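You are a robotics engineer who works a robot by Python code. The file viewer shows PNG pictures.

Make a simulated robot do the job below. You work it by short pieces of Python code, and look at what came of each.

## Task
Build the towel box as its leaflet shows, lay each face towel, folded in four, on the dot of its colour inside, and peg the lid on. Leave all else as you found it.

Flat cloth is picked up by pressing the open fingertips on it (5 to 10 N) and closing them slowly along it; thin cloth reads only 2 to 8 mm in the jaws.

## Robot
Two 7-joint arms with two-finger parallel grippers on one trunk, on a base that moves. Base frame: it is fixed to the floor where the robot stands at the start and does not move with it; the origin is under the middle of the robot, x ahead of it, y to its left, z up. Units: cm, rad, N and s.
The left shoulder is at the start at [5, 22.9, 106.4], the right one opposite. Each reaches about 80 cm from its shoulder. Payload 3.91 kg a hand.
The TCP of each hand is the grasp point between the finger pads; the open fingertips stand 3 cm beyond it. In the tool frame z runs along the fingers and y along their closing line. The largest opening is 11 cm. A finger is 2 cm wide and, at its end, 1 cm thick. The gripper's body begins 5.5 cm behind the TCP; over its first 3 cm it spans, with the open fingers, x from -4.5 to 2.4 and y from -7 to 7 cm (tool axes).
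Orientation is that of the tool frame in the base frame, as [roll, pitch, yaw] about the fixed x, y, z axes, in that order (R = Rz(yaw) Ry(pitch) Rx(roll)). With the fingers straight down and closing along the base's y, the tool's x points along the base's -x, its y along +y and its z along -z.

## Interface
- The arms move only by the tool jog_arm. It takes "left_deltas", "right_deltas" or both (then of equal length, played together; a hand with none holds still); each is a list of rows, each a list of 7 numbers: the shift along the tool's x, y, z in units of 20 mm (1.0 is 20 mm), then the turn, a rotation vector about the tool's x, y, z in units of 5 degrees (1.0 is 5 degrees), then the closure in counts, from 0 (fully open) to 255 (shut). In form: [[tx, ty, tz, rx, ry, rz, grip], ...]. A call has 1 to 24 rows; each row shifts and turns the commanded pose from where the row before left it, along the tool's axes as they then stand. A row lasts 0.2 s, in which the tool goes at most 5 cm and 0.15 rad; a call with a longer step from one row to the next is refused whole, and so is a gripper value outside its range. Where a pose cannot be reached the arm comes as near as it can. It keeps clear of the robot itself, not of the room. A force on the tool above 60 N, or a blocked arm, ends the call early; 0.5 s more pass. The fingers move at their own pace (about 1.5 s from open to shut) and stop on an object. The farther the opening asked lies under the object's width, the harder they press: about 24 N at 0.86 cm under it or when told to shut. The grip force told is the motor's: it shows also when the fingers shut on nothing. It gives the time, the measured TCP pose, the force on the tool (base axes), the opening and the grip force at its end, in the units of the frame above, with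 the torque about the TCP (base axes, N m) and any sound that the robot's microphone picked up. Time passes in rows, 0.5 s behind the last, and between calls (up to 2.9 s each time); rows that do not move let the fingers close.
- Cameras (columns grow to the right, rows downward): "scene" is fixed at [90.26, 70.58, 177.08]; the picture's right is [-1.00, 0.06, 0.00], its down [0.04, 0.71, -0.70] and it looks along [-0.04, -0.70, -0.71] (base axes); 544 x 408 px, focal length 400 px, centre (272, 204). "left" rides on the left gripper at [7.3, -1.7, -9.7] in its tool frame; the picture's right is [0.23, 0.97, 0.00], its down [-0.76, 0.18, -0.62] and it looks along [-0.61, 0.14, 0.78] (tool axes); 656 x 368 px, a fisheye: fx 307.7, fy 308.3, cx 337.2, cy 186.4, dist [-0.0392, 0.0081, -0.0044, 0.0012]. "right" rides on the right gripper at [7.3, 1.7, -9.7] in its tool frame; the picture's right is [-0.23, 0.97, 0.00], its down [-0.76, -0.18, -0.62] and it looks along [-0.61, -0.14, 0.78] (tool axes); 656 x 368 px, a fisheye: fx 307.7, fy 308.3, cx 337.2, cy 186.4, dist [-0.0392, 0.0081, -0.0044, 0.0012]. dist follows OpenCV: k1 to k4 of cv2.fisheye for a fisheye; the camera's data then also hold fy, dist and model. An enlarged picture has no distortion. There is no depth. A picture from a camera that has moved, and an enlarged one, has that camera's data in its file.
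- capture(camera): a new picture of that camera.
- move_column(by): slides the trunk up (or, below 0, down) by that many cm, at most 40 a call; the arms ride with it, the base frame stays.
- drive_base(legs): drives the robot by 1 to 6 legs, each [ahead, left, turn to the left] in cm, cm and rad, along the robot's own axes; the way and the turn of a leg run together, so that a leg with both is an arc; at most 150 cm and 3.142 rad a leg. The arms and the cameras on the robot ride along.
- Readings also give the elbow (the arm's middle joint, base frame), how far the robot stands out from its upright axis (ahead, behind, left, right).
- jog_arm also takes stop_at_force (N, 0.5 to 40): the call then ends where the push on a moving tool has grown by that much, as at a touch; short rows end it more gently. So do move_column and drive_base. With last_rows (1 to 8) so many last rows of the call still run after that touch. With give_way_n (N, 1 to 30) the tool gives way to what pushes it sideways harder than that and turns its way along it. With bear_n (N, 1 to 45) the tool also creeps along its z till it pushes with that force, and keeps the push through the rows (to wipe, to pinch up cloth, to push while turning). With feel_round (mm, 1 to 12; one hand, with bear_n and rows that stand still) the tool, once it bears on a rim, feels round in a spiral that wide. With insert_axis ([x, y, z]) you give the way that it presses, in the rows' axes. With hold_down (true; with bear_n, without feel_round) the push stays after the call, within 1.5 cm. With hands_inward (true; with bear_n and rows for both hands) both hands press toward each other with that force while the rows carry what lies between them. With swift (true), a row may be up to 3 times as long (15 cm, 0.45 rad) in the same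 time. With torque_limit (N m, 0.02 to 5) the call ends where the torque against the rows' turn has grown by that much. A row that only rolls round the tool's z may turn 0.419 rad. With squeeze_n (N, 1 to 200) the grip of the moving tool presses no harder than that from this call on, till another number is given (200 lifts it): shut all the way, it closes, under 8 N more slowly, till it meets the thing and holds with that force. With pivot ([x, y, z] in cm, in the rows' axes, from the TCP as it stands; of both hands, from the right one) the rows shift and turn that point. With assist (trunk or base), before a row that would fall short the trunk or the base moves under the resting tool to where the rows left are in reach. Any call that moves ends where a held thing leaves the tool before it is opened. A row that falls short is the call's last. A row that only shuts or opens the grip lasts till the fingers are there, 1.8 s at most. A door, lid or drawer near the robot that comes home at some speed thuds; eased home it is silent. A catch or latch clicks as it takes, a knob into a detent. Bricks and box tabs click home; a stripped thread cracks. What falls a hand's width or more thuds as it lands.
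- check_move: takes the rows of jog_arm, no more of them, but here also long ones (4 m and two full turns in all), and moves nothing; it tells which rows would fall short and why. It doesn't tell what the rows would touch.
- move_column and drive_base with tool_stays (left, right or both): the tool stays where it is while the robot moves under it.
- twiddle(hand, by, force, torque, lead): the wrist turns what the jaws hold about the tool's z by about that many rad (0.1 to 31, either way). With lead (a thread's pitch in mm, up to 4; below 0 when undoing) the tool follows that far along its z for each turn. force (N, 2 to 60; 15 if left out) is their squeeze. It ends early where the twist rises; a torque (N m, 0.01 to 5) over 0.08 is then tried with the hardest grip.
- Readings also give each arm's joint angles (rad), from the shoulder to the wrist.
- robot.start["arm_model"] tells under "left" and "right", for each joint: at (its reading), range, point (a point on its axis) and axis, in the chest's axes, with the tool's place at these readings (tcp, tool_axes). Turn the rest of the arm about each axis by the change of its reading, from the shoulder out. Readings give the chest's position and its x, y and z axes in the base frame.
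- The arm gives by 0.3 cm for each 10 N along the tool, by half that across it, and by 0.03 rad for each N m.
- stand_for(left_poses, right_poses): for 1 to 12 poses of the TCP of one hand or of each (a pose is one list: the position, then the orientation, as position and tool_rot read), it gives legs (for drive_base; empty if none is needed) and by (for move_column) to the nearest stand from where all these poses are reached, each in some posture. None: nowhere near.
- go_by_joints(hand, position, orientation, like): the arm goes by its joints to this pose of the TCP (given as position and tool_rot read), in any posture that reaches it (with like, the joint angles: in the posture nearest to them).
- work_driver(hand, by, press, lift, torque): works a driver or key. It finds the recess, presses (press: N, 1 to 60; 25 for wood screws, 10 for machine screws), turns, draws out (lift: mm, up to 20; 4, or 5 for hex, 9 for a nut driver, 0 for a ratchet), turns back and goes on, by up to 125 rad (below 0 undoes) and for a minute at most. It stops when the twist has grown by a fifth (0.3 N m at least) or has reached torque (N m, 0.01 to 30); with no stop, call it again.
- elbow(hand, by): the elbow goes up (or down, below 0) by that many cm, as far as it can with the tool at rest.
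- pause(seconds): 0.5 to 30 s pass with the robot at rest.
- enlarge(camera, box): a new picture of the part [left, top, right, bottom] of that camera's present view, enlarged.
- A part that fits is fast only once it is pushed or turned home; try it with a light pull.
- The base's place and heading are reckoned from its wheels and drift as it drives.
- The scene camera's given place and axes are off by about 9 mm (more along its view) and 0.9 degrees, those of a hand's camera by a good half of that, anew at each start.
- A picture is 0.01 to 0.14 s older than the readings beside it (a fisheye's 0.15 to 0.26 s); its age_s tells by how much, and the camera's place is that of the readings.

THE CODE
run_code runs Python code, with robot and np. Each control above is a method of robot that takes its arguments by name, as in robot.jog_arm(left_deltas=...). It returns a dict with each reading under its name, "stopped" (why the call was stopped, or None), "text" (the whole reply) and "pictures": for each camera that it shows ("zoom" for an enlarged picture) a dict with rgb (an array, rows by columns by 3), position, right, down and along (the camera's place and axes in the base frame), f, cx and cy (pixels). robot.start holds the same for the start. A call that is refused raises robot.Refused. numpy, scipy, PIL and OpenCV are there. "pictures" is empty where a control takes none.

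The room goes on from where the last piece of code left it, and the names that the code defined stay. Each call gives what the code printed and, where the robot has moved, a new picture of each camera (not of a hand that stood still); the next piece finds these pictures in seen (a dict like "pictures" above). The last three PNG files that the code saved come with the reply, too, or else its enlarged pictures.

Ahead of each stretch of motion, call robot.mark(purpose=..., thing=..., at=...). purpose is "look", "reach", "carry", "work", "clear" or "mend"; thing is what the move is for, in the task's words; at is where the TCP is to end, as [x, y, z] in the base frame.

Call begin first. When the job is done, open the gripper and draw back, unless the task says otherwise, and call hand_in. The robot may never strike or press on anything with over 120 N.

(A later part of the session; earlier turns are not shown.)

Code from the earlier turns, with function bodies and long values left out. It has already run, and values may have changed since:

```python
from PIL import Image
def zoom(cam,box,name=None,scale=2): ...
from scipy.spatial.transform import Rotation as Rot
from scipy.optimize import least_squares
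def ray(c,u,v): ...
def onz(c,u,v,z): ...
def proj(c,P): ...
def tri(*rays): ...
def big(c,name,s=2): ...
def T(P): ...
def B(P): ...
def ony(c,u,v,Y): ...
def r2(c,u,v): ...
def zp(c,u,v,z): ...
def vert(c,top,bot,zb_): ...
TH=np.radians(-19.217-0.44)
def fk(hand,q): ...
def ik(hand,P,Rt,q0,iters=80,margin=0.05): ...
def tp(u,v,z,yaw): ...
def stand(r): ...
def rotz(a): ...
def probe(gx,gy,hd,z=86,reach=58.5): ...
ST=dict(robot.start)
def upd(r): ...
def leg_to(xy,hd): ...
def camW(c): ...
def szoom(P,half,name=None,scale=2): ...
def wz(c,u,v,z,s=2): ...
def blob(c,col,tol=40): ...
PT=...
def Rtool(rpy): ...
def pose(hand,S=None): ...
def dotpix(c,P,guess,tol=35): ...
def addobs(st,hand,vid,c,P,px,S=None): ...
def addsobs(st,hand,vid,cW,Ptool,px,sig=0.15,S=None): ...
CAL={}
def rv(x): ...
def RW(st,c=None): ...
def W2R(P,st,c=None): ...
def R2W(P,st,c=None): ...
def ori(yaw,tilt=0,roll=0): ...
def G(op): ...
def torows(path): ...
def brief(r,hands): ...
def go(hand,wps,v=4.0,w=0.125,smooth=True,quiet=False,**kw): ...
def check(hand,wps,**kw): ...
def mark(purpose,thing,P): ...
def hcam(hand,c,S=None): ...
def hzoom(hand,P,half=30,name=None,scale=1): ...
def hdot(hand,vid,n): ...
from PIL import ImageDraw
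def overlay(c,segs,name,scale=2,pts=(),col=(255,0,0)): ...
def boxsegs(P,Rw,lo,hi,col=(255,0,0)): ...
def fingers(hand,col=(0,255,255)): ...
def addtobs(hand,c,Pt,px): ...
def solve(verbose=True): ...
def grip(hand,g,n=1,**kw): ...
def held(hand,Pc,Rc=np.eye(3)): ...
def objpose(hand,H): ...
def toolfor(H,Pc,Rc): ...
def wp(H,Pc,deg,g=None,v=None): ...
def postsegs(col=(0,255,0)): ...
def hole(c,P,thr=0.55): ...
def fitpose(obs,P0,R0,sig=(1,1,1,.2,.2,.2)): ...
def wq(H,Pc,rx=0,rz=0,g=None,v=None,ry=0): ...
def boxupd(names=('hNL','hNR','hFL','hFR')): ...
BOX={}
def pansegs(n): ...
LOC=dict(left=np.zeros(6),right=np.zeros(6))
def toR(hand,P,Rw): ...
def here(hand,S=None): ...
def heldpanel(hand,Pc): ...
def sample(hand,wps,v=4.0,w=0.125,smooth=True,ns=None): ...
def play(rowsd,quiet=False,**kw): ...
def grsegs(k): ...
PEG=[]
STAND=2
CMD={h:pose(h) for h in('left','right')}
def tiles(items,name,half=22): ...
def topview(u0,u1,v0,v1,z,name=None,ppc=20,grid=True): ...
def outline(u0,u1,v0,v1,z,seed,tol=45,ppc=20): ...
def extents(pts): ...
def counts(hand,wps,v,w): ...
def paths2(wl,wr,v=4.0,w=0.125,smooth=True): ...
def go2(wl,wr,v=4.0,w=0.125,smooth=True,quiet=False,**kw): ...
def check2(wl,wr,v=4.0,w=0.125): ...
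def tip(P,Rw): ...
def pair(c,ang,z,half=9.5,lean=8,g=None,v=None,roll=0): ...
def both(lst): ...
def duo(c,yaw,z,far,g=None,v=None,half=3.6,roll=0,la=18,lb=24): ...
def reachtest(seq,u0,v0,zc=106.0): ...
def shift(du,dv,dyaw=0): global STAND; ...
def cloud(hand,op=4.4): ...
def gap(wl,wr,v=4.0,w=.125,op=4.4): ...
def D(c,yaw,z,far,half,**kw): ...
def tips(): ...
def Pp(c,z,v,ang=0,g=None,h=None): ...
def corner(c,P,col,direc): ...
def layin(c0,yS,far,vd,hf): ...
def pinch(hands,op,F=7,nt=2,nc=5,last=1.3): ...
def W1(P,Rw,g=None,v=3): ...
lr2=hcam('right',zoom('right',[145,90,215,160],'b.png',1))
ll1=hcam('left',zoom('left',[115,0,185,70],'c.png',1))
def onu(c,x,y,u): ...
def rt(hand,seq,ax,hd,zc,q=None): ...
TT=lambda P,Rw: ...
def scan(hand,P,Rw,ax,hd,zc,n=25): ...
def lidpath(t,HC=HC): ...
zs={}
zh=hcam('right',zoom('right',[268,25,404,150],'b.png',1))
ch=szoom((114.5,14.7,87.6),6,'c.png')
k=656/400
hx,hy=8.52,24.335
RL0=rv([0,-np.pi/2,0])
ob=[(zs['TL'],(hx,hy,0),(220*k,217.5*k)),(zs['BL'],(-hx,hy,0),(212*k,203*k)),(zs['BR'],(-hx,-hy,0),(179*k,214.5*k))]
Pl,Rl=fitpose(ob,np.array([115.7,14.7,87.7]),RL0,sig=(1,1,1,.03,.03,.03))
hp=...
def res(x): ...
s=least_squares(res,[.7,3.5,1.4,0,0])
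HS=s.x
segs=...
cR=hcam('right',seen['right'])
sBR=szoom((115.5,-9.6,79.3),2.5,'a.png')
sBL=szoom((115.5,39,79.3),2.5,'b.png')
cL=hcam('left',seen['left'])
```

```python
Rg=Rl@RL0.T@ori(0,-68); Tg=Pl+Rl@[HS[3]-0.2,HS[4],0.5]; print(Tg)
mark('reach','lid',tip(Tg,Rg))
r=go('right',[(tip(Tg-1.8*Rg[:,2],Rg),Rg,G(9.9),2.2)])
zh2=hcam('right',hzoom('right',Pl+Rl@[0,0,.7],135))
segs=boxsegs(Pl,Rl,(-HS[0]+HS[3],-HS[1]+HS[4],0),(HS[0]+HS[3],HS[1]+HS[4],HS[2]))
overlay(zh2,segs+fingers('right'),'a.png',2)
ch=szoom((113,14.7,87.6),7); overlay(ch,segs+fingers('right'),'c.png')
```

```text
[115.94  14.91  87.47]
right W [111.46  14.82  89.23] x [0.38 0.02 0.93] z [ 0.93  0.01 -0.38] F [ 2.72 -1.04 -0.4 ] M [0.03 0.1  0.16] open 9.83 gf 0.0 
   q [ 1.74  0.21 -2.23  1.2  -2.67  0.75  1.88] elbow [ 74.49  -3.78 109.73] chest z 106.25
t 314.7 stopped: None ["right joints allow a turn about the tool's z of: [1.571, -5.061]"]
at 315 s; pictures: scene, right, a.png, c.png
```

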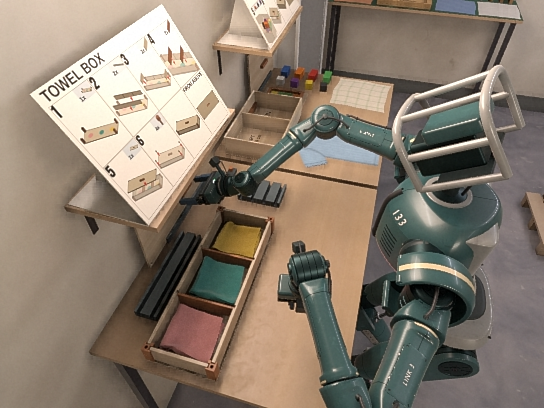

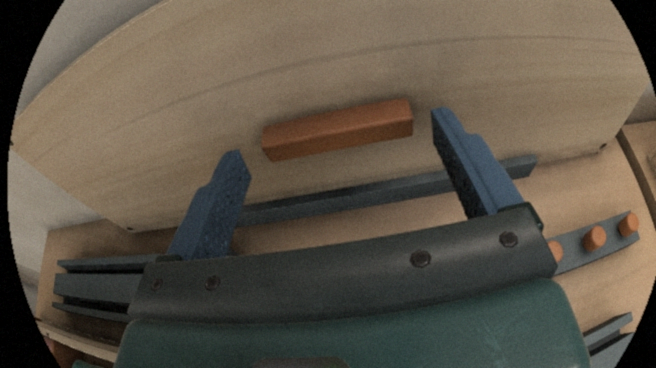

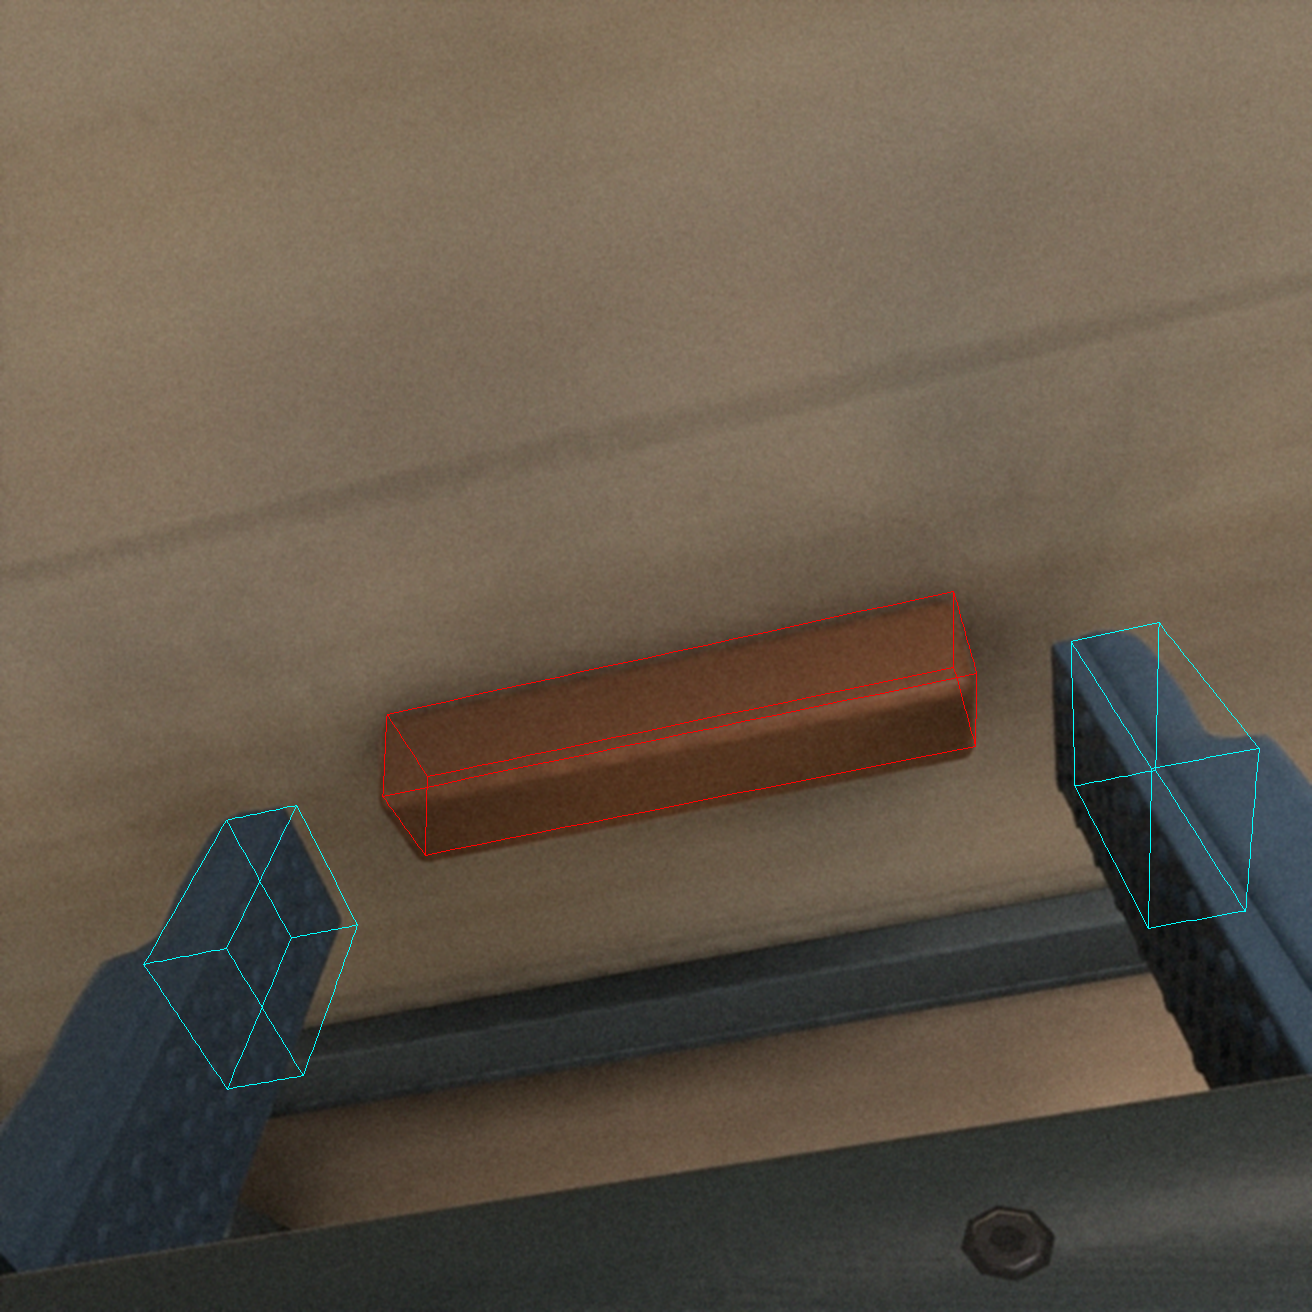

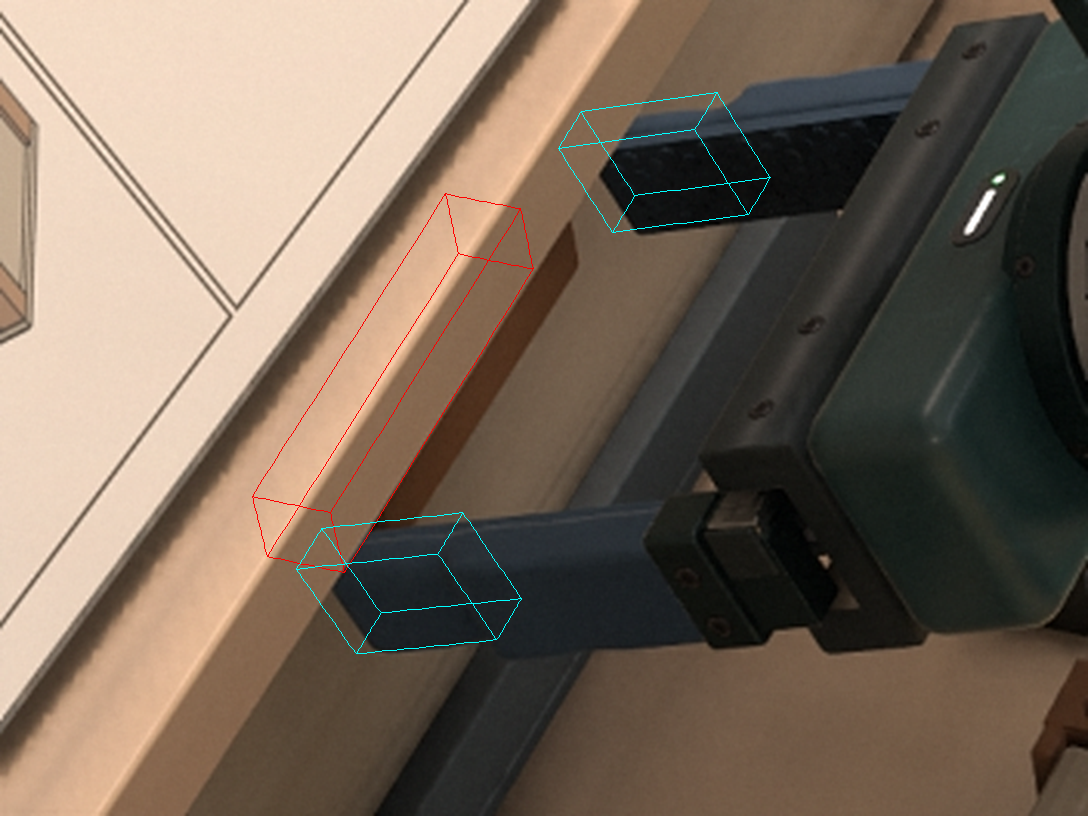

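```python
Tg=Pl+Rl@[HS[3]-0.3,HS[4]-0.15,0.58]
r=go('right',[(tip(Tg,Rg),Rg,None,.7)],stop_at_force=3)
print(tips()[1],Tg)
r=play({'right':[[0,0,0,0,0,0,round(G(8.4))],[0,0,0,0,0,0,round(G(7.8))],[0,0,0,0,0,0,round(G(6.5))],[0,0,0,0,0,0,round(G(6.5))]]})
zh2=hcam('right',hzoom('right',Pl+Rl@[0,0,.7],135))
overlay(zh2,segs+fingers('right'),'a.png',1)
ch=szoom((113,14.7,87.6),7,'c.png')
```

```text
right W [113.1   14.7   88.47] x [0.38 0.02 0.93] z [ 0.93  0.01 -0.38] F [ 2.21 -1.12 -0.5 ] M [0.03 0.1  0.17] open 9.83 gf 0.1 
   q [ 1.7   0.18 -2.22  1.08 -2.66  0.69  1.85] elbow [ 74.79  -2.83 108.55] chest z 106.25
t 316.1 stopped: None ["right joints allow a turn about the tool's z of: [1.571, -5.061]"]
[115.88  14.72  87.35] [115.86  14.76  87.38]
right W [113.09  14.71  88.46] x [0.38 0.02 0.93] z [ 0.93  0.01 -0.38] F [ 2.56 -1.2  -0.5 ] M [0.03 0.09 0.17] open 7.97 gf 23.1 
   q [ 1.7   0.18 -2.22  1.08 -2.66  0.69  1.85] elbow [ 74.79  -2.83 108.55] chest z 106.25
t 317.2 stopped: None ["right joints allow a turn about the tool's z of: [1.571, -5.061]"]
at 317 s; pictures: scene, right, a.png, c.png
```

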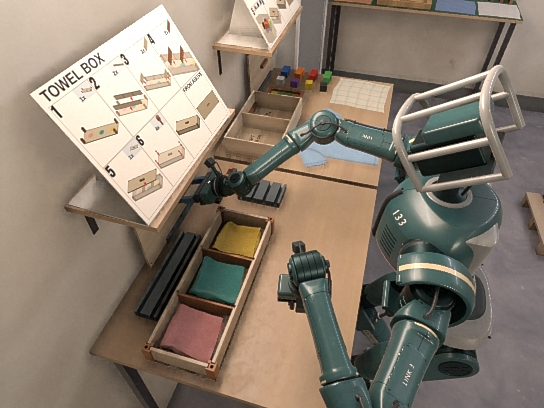

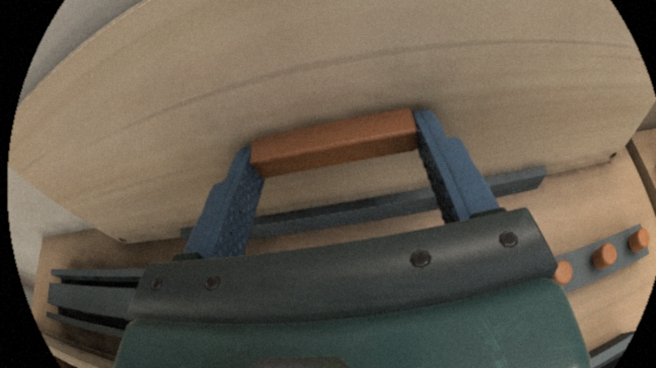

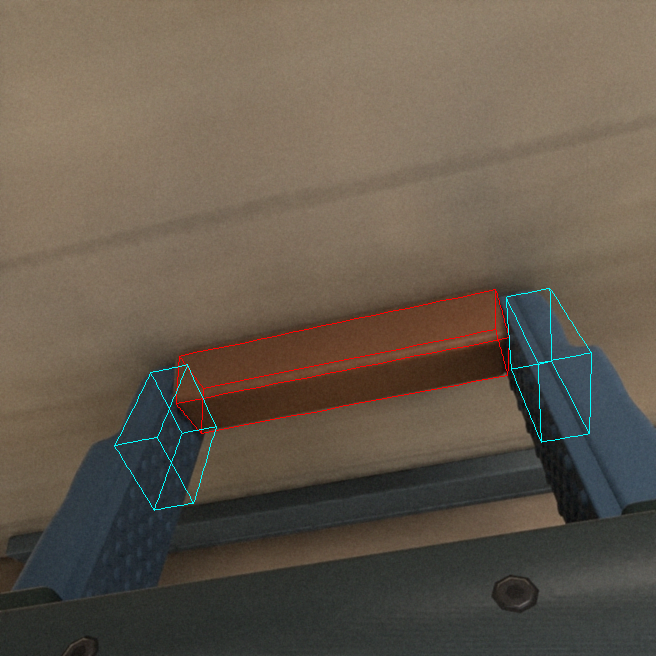

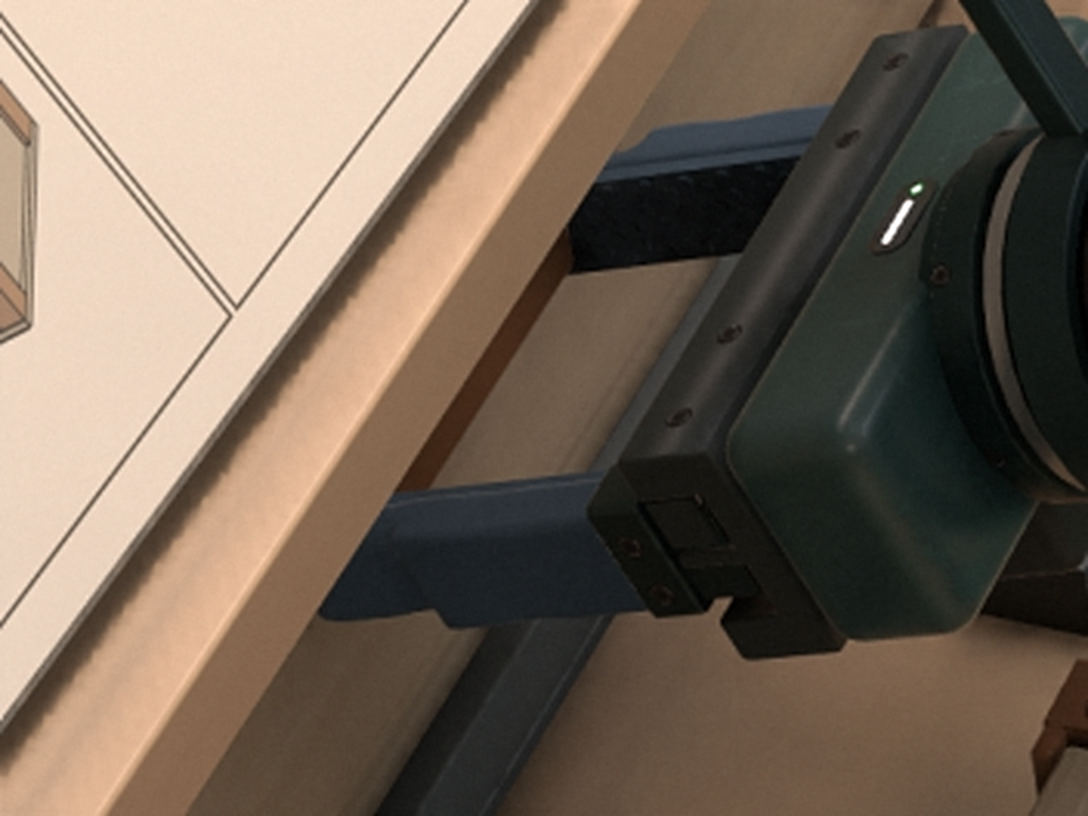

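```python
HL=held('right',Pl,Rl); F0=np.array(RW(STAND).T@ST['right_force'])
def LQ(P,th,v=3,rz=0,rx=0):
    Rc=rotz(np.radians(rz))@rv([np.radians(rx),0,0])@rv([0,np.radians(th-90),0]); P_,Rw=toolfor(HL,P,Rc); return (P_,Rw,None,v)
P_,Rw=here('right')
w1=[(P_+[0,0,3.2],Rw,None,1.0)]
w2=[LQ((114,15.5,95),10,2),LQ((104,17,94.5),28,2.5),LQ((95,19,92.3),50,2.5),LQ((89,21,89.5),72,2.5),LQ((87,22,87.5),90,2)]
check('right',w1+w2,w=.09)
lidc=np.array([[x,y,z] for x in np.linspace(-9.4,9.4,9) for y in(-25.2,0,25.2) for z in(0,-.6)])
cl_=cloud('right',8)[::5]
for p,Rt,g in sample('right',w1+w2,w=.09)[::2]:
    Pw=R2W(p,STAND); Rw_=RW(STAND).T@Rt; pts=Pw+cl_@Rw_.T; L_=Pw+Rw_@HL[0]+lidc@(Rw_@HL[1]).T
    dsh=np.hypot(np.maximum(97.7-pts[:,0],0),np.maximum(116.2-pts[:,2],0)).min(); j=L_[:,2].argmin()
    print(Pw.round(0),'shelf gap %.1f'%dsh,'lid low %.1f at u %.1f'%(L_[j,2],L_[j,0]),'umax %.1f top %.1f'%(L_[:,0].max(),L_[:,2].max()))
mark('carry','lid',w2[-1][0])
r=go('right',w1,stop_at_force=12)
print(RW(STAND).T@ST['right_force']-F0)
cR=hcam('right',r['pictures']['right']) if r['pictures'] else None
```

```text
27 rows; every row is in reach
[113.  15.  88.] shelf gap 13.8 lid low 78.4 at u 116.9 umax 117.5 top 97.3
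[113.  15.  89.] shelf gap 13.0 lid low 79.2 at u 116.2 umax 117.5 top 98.0
[113.  15.  91.] shelf gap 11.4 lid low 80.7 at u 116.2 umax 117.5 top 99.7
[112.  15.  93.] shelf gap 8.8 lid low 82.9 at u 115.5 umax 117.1 top 101.8
[110.  15.  96.] shelf gap 5.5 lid low 85.2 at u 112.7 umax 116.0 top 103.9
[106.  16.  96.] shelf gap 4.6 lid low 85.6 at u 106.7 umax 112.8 top 103.7
[102.  17.  97.] shelf gap 4.4 lid low 85.8 at u 100.5 umax 109.3 top 102.8
[98. 18. 96.] shelf gap 5.1 lid low 85.6 at u 95.5 umax 106.7 top 101.2
[95. 18. 96.] shelf gap 5.9 lid low 85.6 at u 90.7 umax 104.1 top 99.4
[92. 19. 95.] shelf gap 5.7 lid low 85.7 at u 86.7 umax 102.0 top 97.2
[91. 20. 94.] shelf gap 4.5 lid low 85.7 at u 83.5 umax 100.2 top 94.9
[89. 21. 93.] shelf gap 3.1 lid low 85.9 at u 80.6 umax 98.5 top 92.5
[88. 21. 92.] shelf gap 2.9 lid low 86.3 at u 79.0 umax 97.5 top 90.0
[88. 22. 91.] shelf gap 4.1 lid low 86.7 at u 77.9 umax 96.7 top 87.9
right W [113.12  14.7   91.6 ] x [0.38 0.02 0.93] z [ 0.93  0.   -0.38] F [ 2.53 -1.11 -4.6 ] M [0.04 0.21 0.16] open 7.97 gf 23.4 
   q [ 1.76  0.2  -2.21  1.12 -2.58  0.7   1.77] elbow [ 74.52  -3.26 110.43] chest z 106.25
t 319.4 stopped: None ["right joints allow a turn about the tool's z of: [1.745, -5.061]"]
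[-0.03  0.09 -4.1 ]
at 319 s; pictures: scene, right
```

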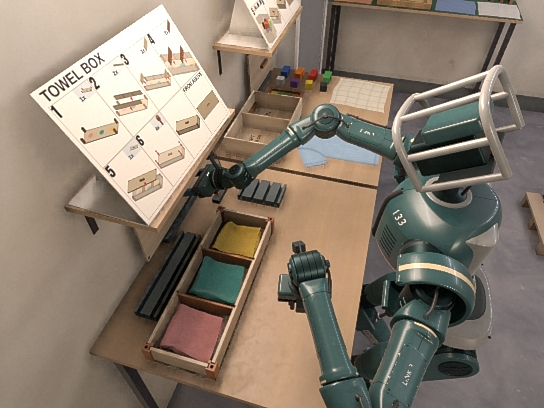

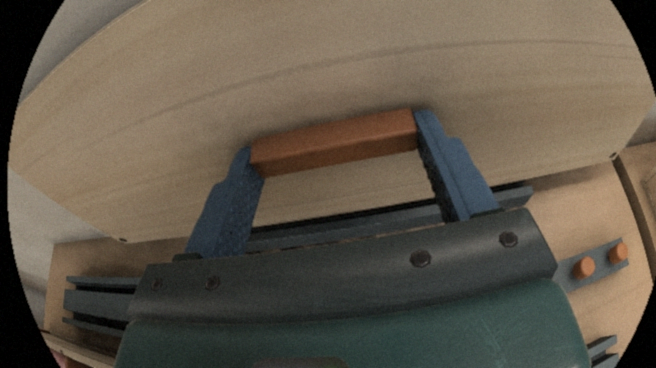

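```python
w2=[LQ((114,15.5,95.2),10,2),LQ((104,17,94.8),28,2.5),LQ((94.5,19,92.7),50,2.5),LQ((88,21,89.8),72,2.5),LQ((86,22,87.6),90,2)]
r=go('right',w2,w=.09)
print(objpose('right',HL))
c=szoom((86,22,87),26)
Pc,Rc=objpose('right',HL)
def lidsegs(Pc,Rc,col=(255,0,0)): return boxsegs(Pc,Rc,(-9.4,-25.2,-.6),(9.4,25.2,0),col)
overlay(c,lidsegs(Pc,Rc),'c.png')
```

```text
right W [86.67 21.66 90.81] x [ 0.93  0.01 -0.38] z [-0.38 -0.01 -0.93] F [ 0.  -0.  -2.9] M [ 0.03 -0.08 -0.02] open 7.97 gf 23.6 
   q [ 1.81  0.12 -1.91  1.1  -0.92  1.66  0.9 ] elbow [ 74.34  -0.64 112.43] chest z 106.33
t 324.5 stopped: None ["right joints allow a turn about the tool's z of: [2.443, -4.014]"]
(array([86.01, 21.92, 87.46]), array([[ 1.  , -0.  , -0.  ],
       [ 0.  ,  1.  ,  0.01],
       [ 0.  , -0.01,  1.  ]]))
at 324 s; pictures: scene, right, c.png
```

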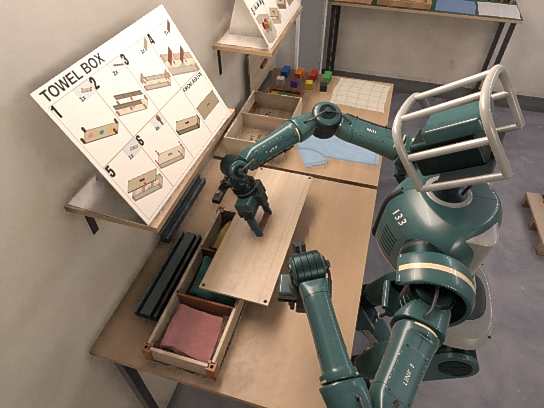

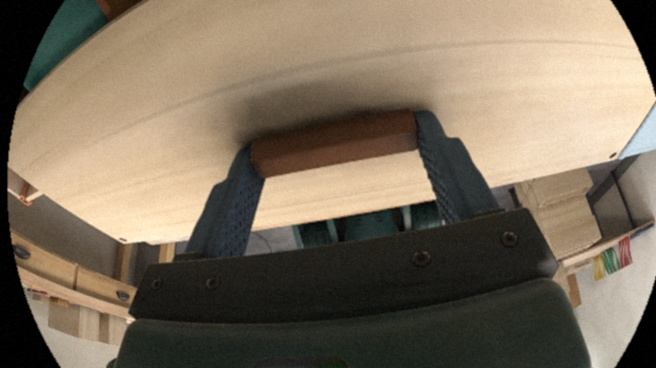

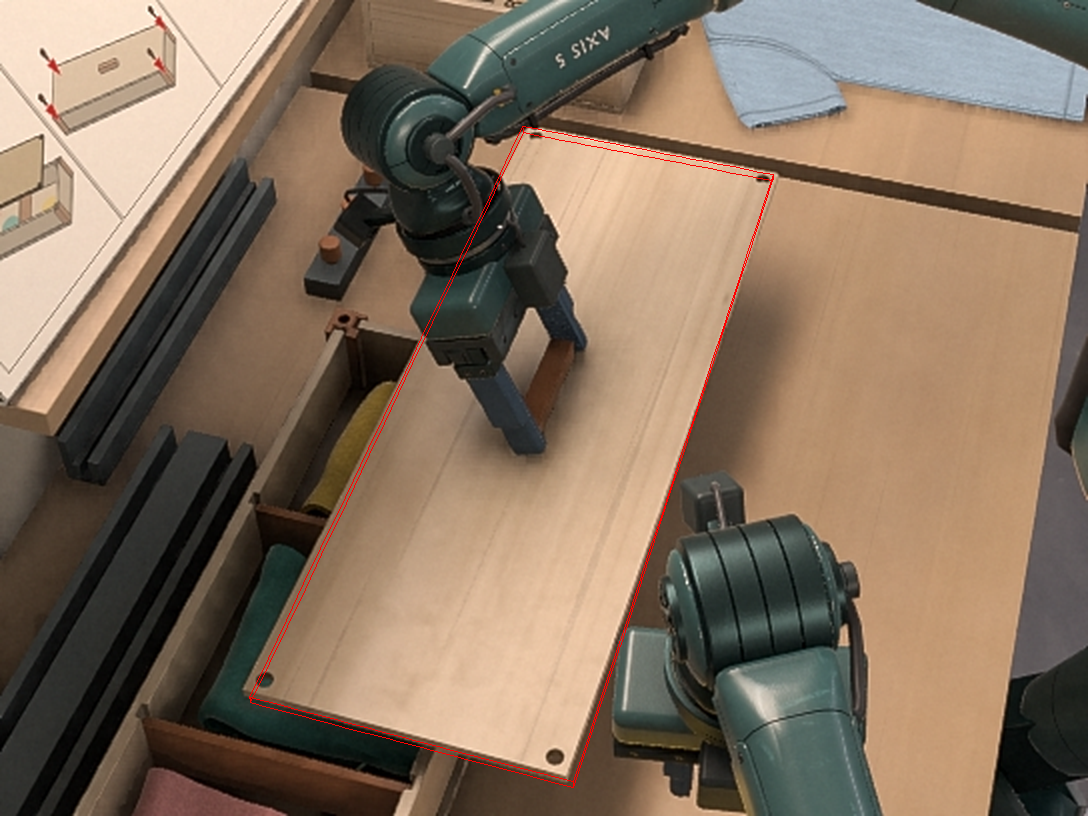

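```python
LH={'NR':(-hx,-hy,0),'FR':(hx,-hy,0),'NL':(-hx,hy,0),'FL':(hx,hy,0)}
def lidfit(Pc,Rc,names=('NR','FR','NL','FL'),sig=(2,2,2,.05,.05,.05),show=None):
    ob=[];ims=[]
    for n in names:
        P=Pc+Rc@LH[n]; c=szoom(P,2.5); 
        try:
            Q,ax=hole(c,P); px=proj(c,Q); ok=abs(ax-1.0).max()<0.12
        except Exception as e: Q=P;ax=None;ok=False;px=proj(c,P)
        print(n,Q,ax,ok)
        im=Image.fromarray(c['rgb']); d=ImageDraw.Draw(im); d.ellipse([px[0]-3,px[1]-3,px[0]+3,px[1]+3],outline=(255,0,0)); ims.append(np.array(im))
        if ok: ob.append((c,LH[n],px))
    if show:
        while len(ims)<4: ims.append(ims[0]*0)
        Image.fromarray(np.vstack([np.hstack(ims[:2]),np.hstack(ims[2:])])).save(show)
    P,Rr=fitpose(ob,Pc,Rc,sig); print('lid',P,'rot deg',np.degrees(Rot.from_matrix(Rr).as_rotvec())); return P,Rr
Pf,Rf=lidfit(Pc,Rc,show='a.png')
```

```text
NR [77.3  -2.63 87.65] [0.82 1.03] False
FR [95.06 -3.28 87.7 ] [1.19 2.15] False
NL [77.95 45.95 87.23] [1.01 1.02] True
FL [94.95 45.88 87.27] [0.97 0.99] True
fit res 0.0
lid [86.33 21.53 87.39] rot deg [-0.57  0.06 -0.34]
at 324 s; pictures: a.png
```

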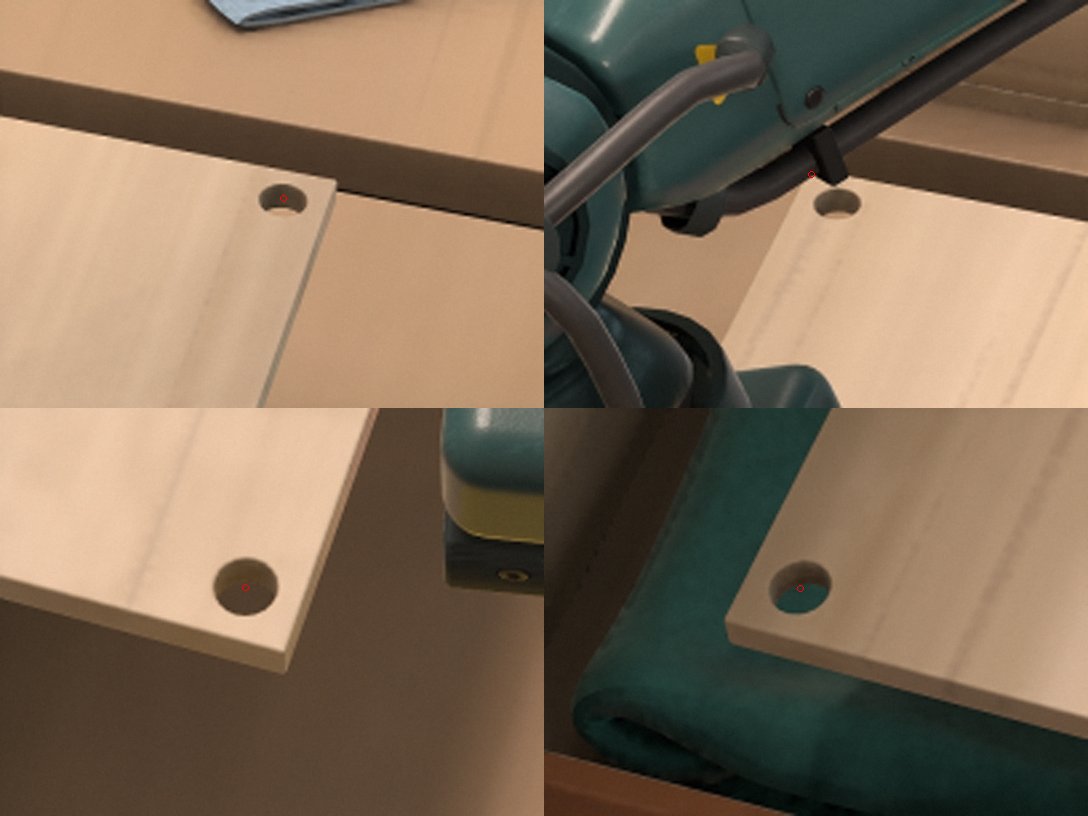

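```python
px={'NR':(283,200),'FR':(293,204),'NL':(245.5,179.5),'FL':(256.5,180)}
ob=[(szoom(Pc+Rc@LH[n],2.5),LH[n],px[n]) for n in px]
Pf,Rf=fitpose(ob,Pc,Rc,(2,2,2,.05,.05,.05)); print(Pf,np.degrees(Rot.from_matrix(Rf).as_rotvec()),Pc,np.degrees(Rot.from_matrix(Rc).as_rotvec()))
print([ (Pf+Rf@LH[n]).round(2) for n in LH])
P_,Rw=here('right')
q=np.array(ST['right_joint angles'])
for ax,hd in(((38.7,23.3),.6),((35.8,25),13),((33,27),25),((33,29),41),((33,31),57)):
    rt('right',[(str(hd),(P_,Rw))],ax,hd,106.3,q)
    q=ik('right',rotz(np.radians(hd)).T@(P_-np.array([*ax,106.3])),rotz(np.radians(hd)).T@Rw,q,300)[0]
```

```text
fit res 0.1
[86.11 21.68 87.49] [-0.18  0.72 -0.72] [86.01 21.92 87.46] [-0.5  -0.17  0.16]
[array([77.29, -2.55, 87.68]), array([94.32, -2.76, 87.46]), array([77.9 , 46.12, 87.52]), array([94.94, 45.9 , 87.31])]
0.6 wrist [ 94.  22. 108.] d 54.3 q [ 1.8   0.11 -1.91  1.09 -0.92  1.65  0.9 ] elbow [ 74.  -1. 113.] err 0.01 0.000
13 wrist [ 94.  22. 108.] d 51.3 q [ 1.84  0.46 -1.97  1.28 -0.94  1.62  0.95] elbow [ 76.  -2. 113.] err 0.00 0.000
25 wrist [ 94.  22. 108.] d 48.5 q [ 1.92  0.81 -2.04  1.44 -0.99  1.62  0.96] elbow [ 76.  -2. 113.] err 0.00 0.000
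41 wrist [ 94.  22. 108.] d 42.6 q [ 2.12  1.37 -2.13  1.73 -1.15  1.73  1.05] elbow [ 77.  -3. 109.] err 0.00 0.000
57 wrist [ 94.  22. 108.] d 38.9 q [ 1.83  1.94 -1.68  1.89 -1.29  1.96  1.03] elbow [ 75.  -1. 104.] err 0.00 0.000
at 324 s; pictures: 574_zoom.png, 575_zoom.png, 576_zoom.png
```

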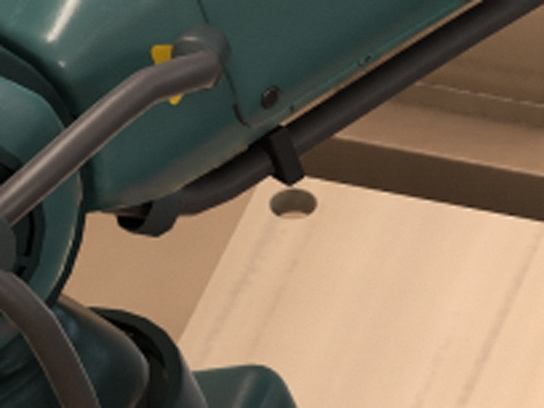

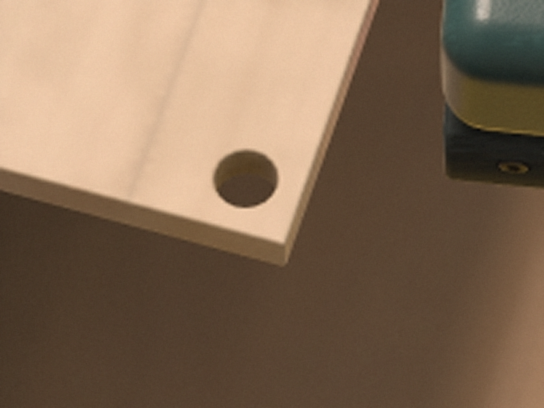

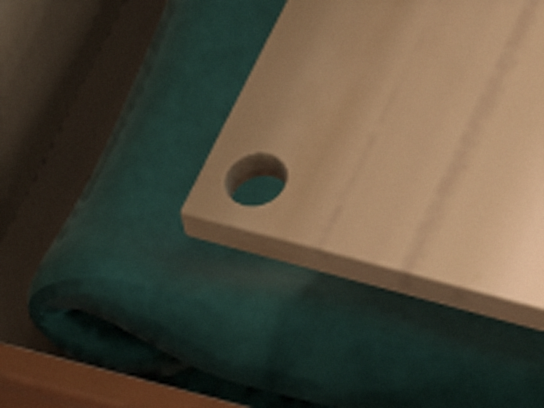

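```python
HL=held('right',Pf,Rf)
def legs_to(lst):
    x,y,h=ST['robot x, y, heading']; out=[]
    for (u,v),hd in lst:
        p=W2R((u,v,0),STAND)[:2]; h1=np.radians(hd)+TH+CAL['st'][STAND][2]; t_=h1-h
        d=rotz(-h-t_/2)[:2,:2]@(p-[x,y]); d=d/(np.sin(t_/2)/(t_/2))
        out.append([float(d[0]),float(d[1]),float(t_)]); x,y,h=p[0],p[1],h1
    return out
lg=legs_to([((33.2,28),24),((33.1,33.3),53)]); print(lg)
mark('carry','lid',here('right')[0])
r=upd(robot.drive_base(legs=lg,tool_stays='right'))
new=max(CAL['st'])+1; CAL['st'][new]=CAL['st'][STAND].copy(); STAND=new
for hh in('left','right'): CMD[hh]=pose(hh); LOC[hh]=np.zeros(6)
brief(r,('left','right')); x,y,h=ST['robot x, y, heading']; print(R2W((x,y,0),STAND),np.degrees(h-TH),ST['stands out'])
Pc,Rc=objpose('right',HL); print(Pc,np.degrees(Rot.from_matrix(Rc).as_rotvec()))
c=szoom((86,22,87),26); overlay(c,lidsegs(Pc,Rc),'c.png')
```

```text
[[-4.422180806623704, 5.851636619663293, 0.4051848252877157], [3.255126037041646, 4.254588010738224, 0.5061454830783555]]
left W [31.56 72.06 95.87] x [ 0.86 -0.46  0.21] z [ 0.18 -0.1  -0.98] F [-0.76  0.04  0.1 ] M [ 0.01 -0.09  0.02] open 3.6 gf 0.1 
   q [ 1.67  1.36 -1.29  2.39 -1.21  1.62 -0.33] elbow [ -0.79  76.3  106.89] chest z 106.18
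right W [86.38 20.99 90.82] x [ 0.93 -0.01 -0.37] z [-0.37 -0.01 -0.93] F [ 0.16 -0.16 -3.  ] M [ 0.07 -0.02  0.  ] open 7.97 gf 23.3 
   q [ 1.96  1.89 -1.75  1.87 -1.31  2.01  1.  ] elbow [ 73.5   -0.42 102.34] chest z 106.18
t 332.8 stopped: None []
[32.77 33.23 -0.55] 52.20100276343076 [35.0, 30.0, 59.0, 63.0]
[85.84 21.02 87.5 ] [-0.17  0.6  -1.58]
at 333 s; pictures: scene, right, left, c.png
```

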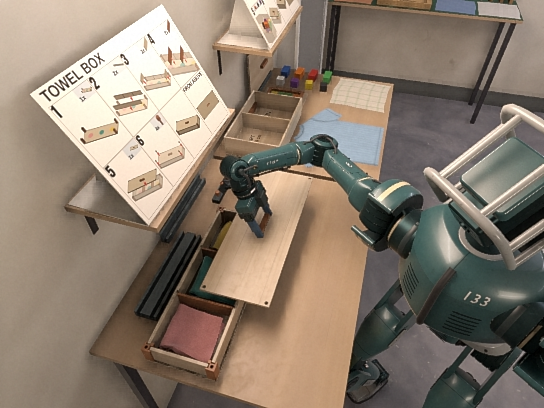

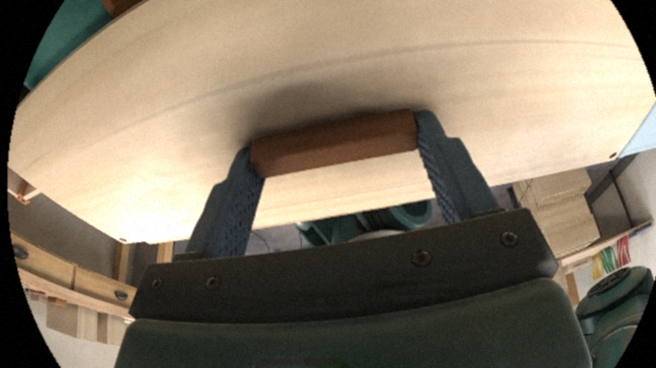

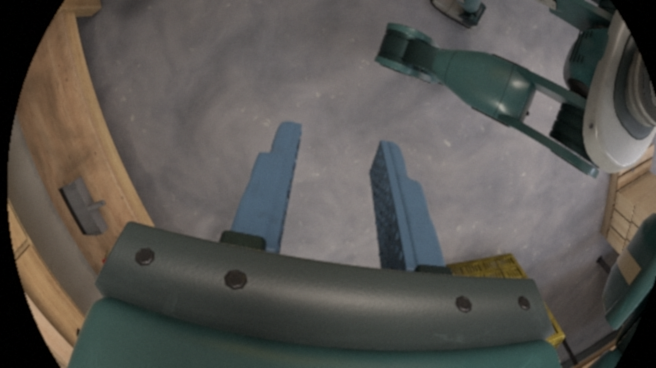

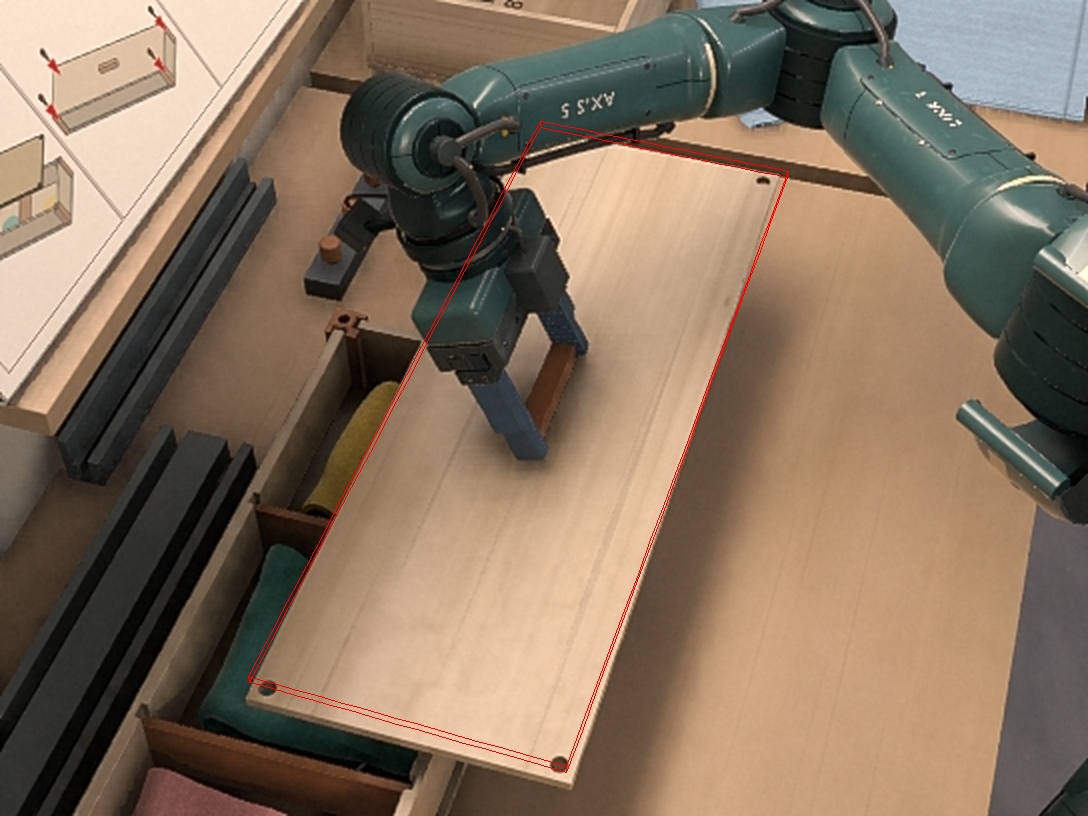

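```python
def lidob(Pc,Rc,names,show='a.png'):
    cs={};ims=[];px={}
    for n in names:
        P=Pc+Rc@LH[n]; c=szoom(P,2.5); cs[n]=c
        try: Q,ax=hole(c,P); px[n]=proj(c,Q)
        except Exception: px[n]=proj(c,P); ax=None
        print(n,px[n].round(1),ax)
        im=Image.fromarray(c['rgb']); d=ImageDraw.Draw(im); x,y=px[n]; d.ellipse([x-3,y-3,x+3,y+3],outline=(255,0,0)); ims.append(np.array(im))
    while len(ims)<4: ims.append(ims[0]*0)
    Image.fromarray(np.vstack([np.hstack(ims[:2]),np.hstack(ims[2:])])).save(show); return cs,px
cs,px=lidob(Pf+[0,.3,0],Rf,('NR','NL','FL'))
boxupd(('hNL','hFL','hFR'))
```

```text
NR [277.  204.8] [0.81 1.05]
NL [293.2 213.3] [1.   1.02]
FL [291.3 217.5] [0.93 0.98]
hNL [85.54 64.04 83.8 ] [0.87 0.88] True
hFL [102.58  64.07  83.8 ] [0.81 0.84] True
hFR [102.57  15.41  83.8 ] [0.83 0.85] True
box {'yaw': np.float64(-0.006835925374732074), 'c': array([94.06, 39.72, 83.8 ])}
at 333 s; pictures: a.png
```

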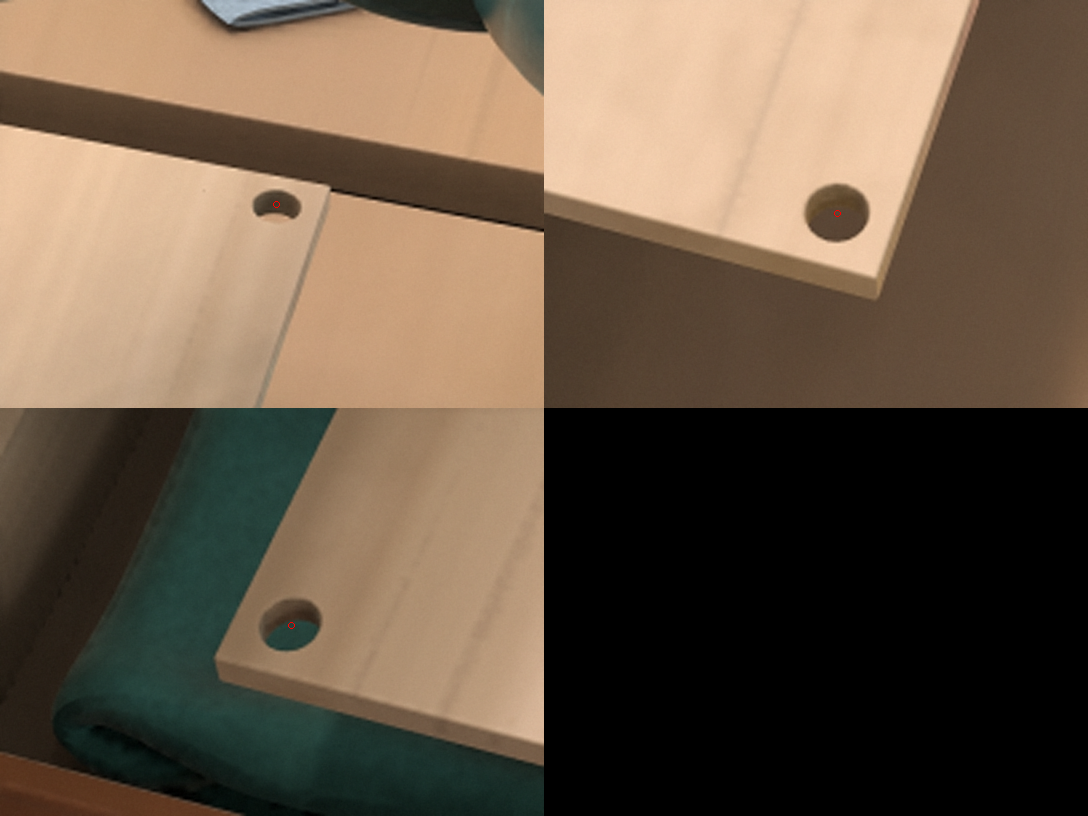

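```python
px['NR']=(277,206.5); px['FL']=(290.5,216.8); px['NL']=(293,212.8)
Pf2,Rf2=fitpose([(cs[n],LH[n],px[n]) for n in cs],Pf,Rf,(1,1,.25,.006,.006,.05)); print(Pf2,np.degrees(Rot.from_matrix(Rf2).as_rotvec()))
def f_(x):
    CAL['st'][STAND]=x; P,Rr=objpose('right',HL); return np.r_[(P-Pf2)[:2],30*Rot.from_matrix(Rr@Rf2.T).as_rotvec()[2]]
s=least_squares(f_,CAL['st'][STAND].copy()); f_(s.x); print(s.x,objpose('right',HL)[0])
x,y,h=ST['robot x, y, heading']; print(R2W((x,y,0),STAND),np.degrees(h-TH-s.x[2]))
HL=held('right',Pf2,Rf2)
CB=BOX['c']
w3=[LQ((90,31,87.3),90,2.5),LQ((CB[0],CB[1]-.3,86.4),90,2.2),LQ((CB[0],CB[1],85.3),90,1)]
check('right',w3)
```

```text
fit res 0.1
[85.88 22.08 87.55] [-0.37  0.75 -0.42]
[ 0.1  -0.54 -0.02] [85.88 22.08 87.5 ]
[32.57 33.21 -0.55] 53.5689446283041
13 rows; every row is in reach
at 333 s; pictures: scene
```

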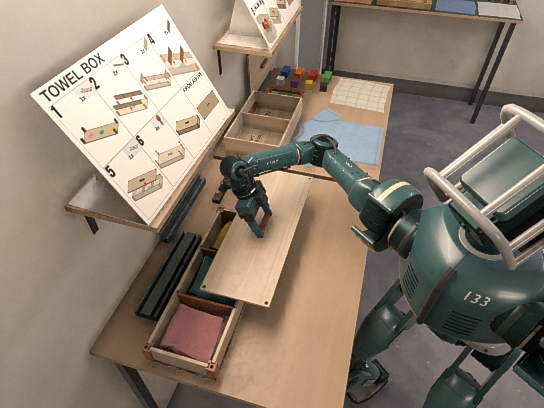

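```python
mark('carry','lid',w3[-1][0])
r=go('right',w3,w=.09)
Pc,Rc=objpose('right',HL); print(Pc,np.degrees(Rot.from_matrix(Rc).as_rotvec()))
cs,px=lidob(Pc,Rc,('NR','FR','NL','FL'))
```

```text
right W [94.57 39.74 88.59] x [ 0.93  0.02 -0.36] z [-0.36 -0.01 -0.93] F [ 0.18 -0.47 -2.9 ] M [ 0.1  -0.05 -0.01] open 7.97 gf 23.9 
   q [ 1.71  1.27 -1.74  1.36 -1.21  1.75  1.01] elbow [ 83.99  15.6  107.01] chest z 106.27
t 335.7 stopped: None ["right joints allow a turn about the tool's z of: [1.92, -4.014]"]
[94.06 39.77 85.31] [-0.04  0.12  0.03]
NR [267.5 182.8] [0.74 1.06]
FR [271.1 185. ] [1.63 2.53]
NL [261.4 183.6] [0.99 1.  ]
FL [261.4 186.8] [0.94 0.96]
at 336 s; pictures: scene, right, a.png
```

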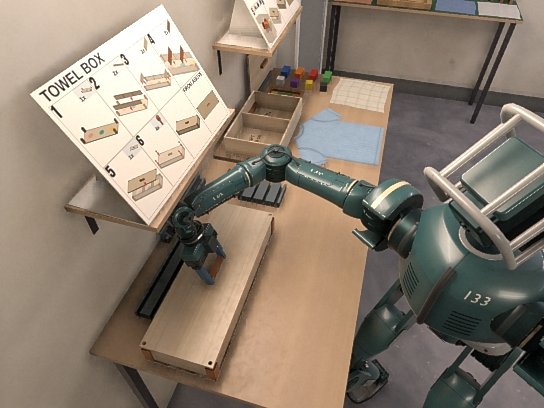

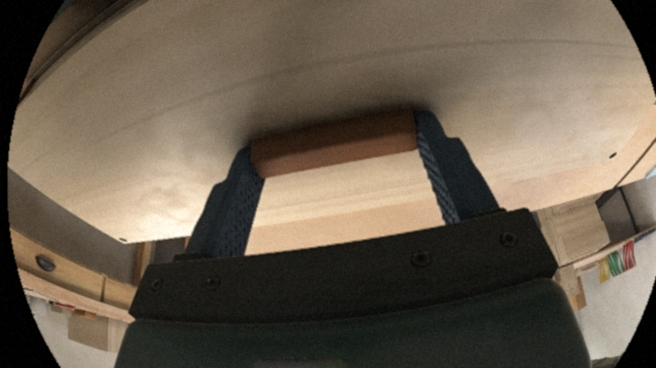

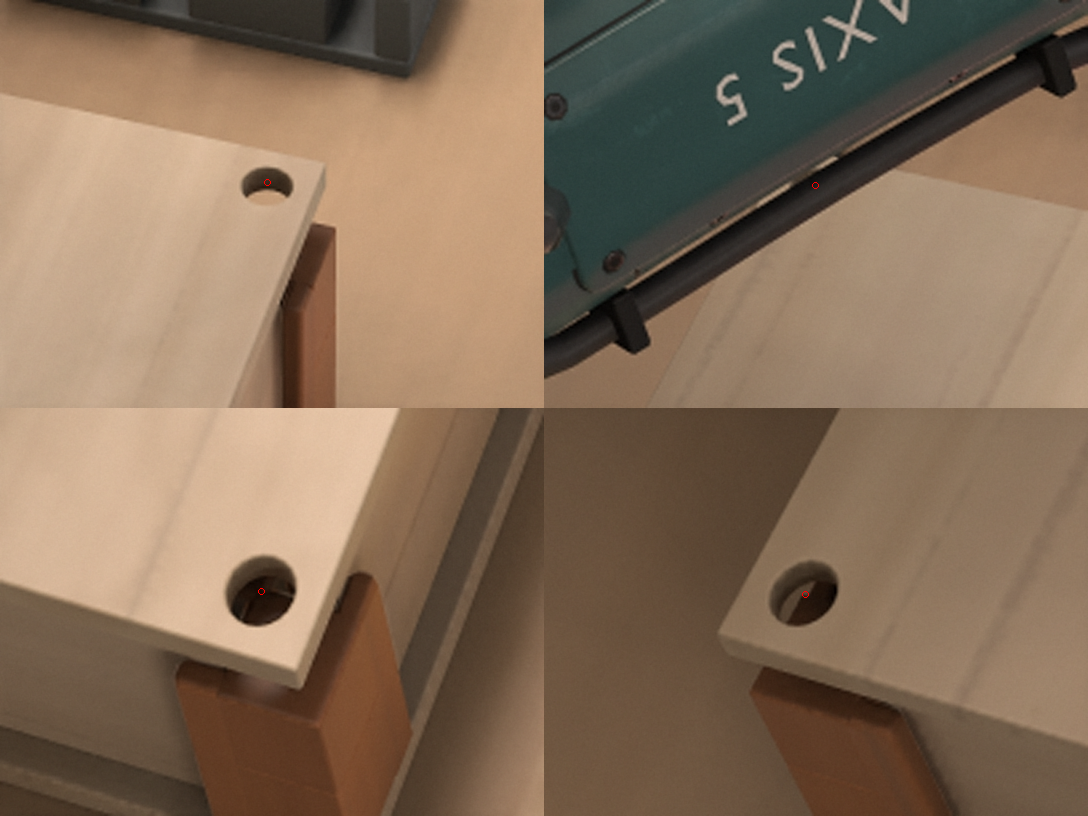

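```python
px={'NR':(267.3,186.4),'NL':(261.1,182.8),'FL':(260,185.6)}
Pf3,Rf3=fitpose([(cs[n],LH[n],px[n]) for n in px],Pc,Rc,(1,1,.3,.008,.008,.05)); print(Pf3,np.degrees(Rot.from_matrix(Rf3).as_rotvec()))
for n in LH: print(n,(Pf3+Rf3@LH[n]-PT['h'+n]).round(2))
# lid thickness from its near-left corner
o=onz(cs['NL'],299,262,(Pf3+Rf3@LH['NL'])[2]); a,d=ray(cs['NL'],301,281); t_=((o-a)[:2]@d[:2])/(d[:2]@d[:2]); print('thick',o[2]-(a+t_*d)[2],o-(Pf3+Rf3@LH['NL']))
print('post corner',onz(cs['NL'],320,319,83.8)-PT['hNL'],onz(cs['NR'],336,228,83.8)-PT['hNR'])
```

```text
fit res 0.1
[94.31 39.57 85.39] [-0.11  0.1   0.01]
NR [ 0.26 -0.13  1.65]
FR [ 0.27 -0.17  1.62]
NL [ 0.25 -0.14  1.56]
FL [ 0.23 -0.16  1.53]
thick 0.6373573689790817 [-0.96  0.91  0.  ]
post corner [-0.92  0.91  0.  ] [-0.93 -0.91  0.  ]
at 336 s; pictures: none, as the robot has not moved
```

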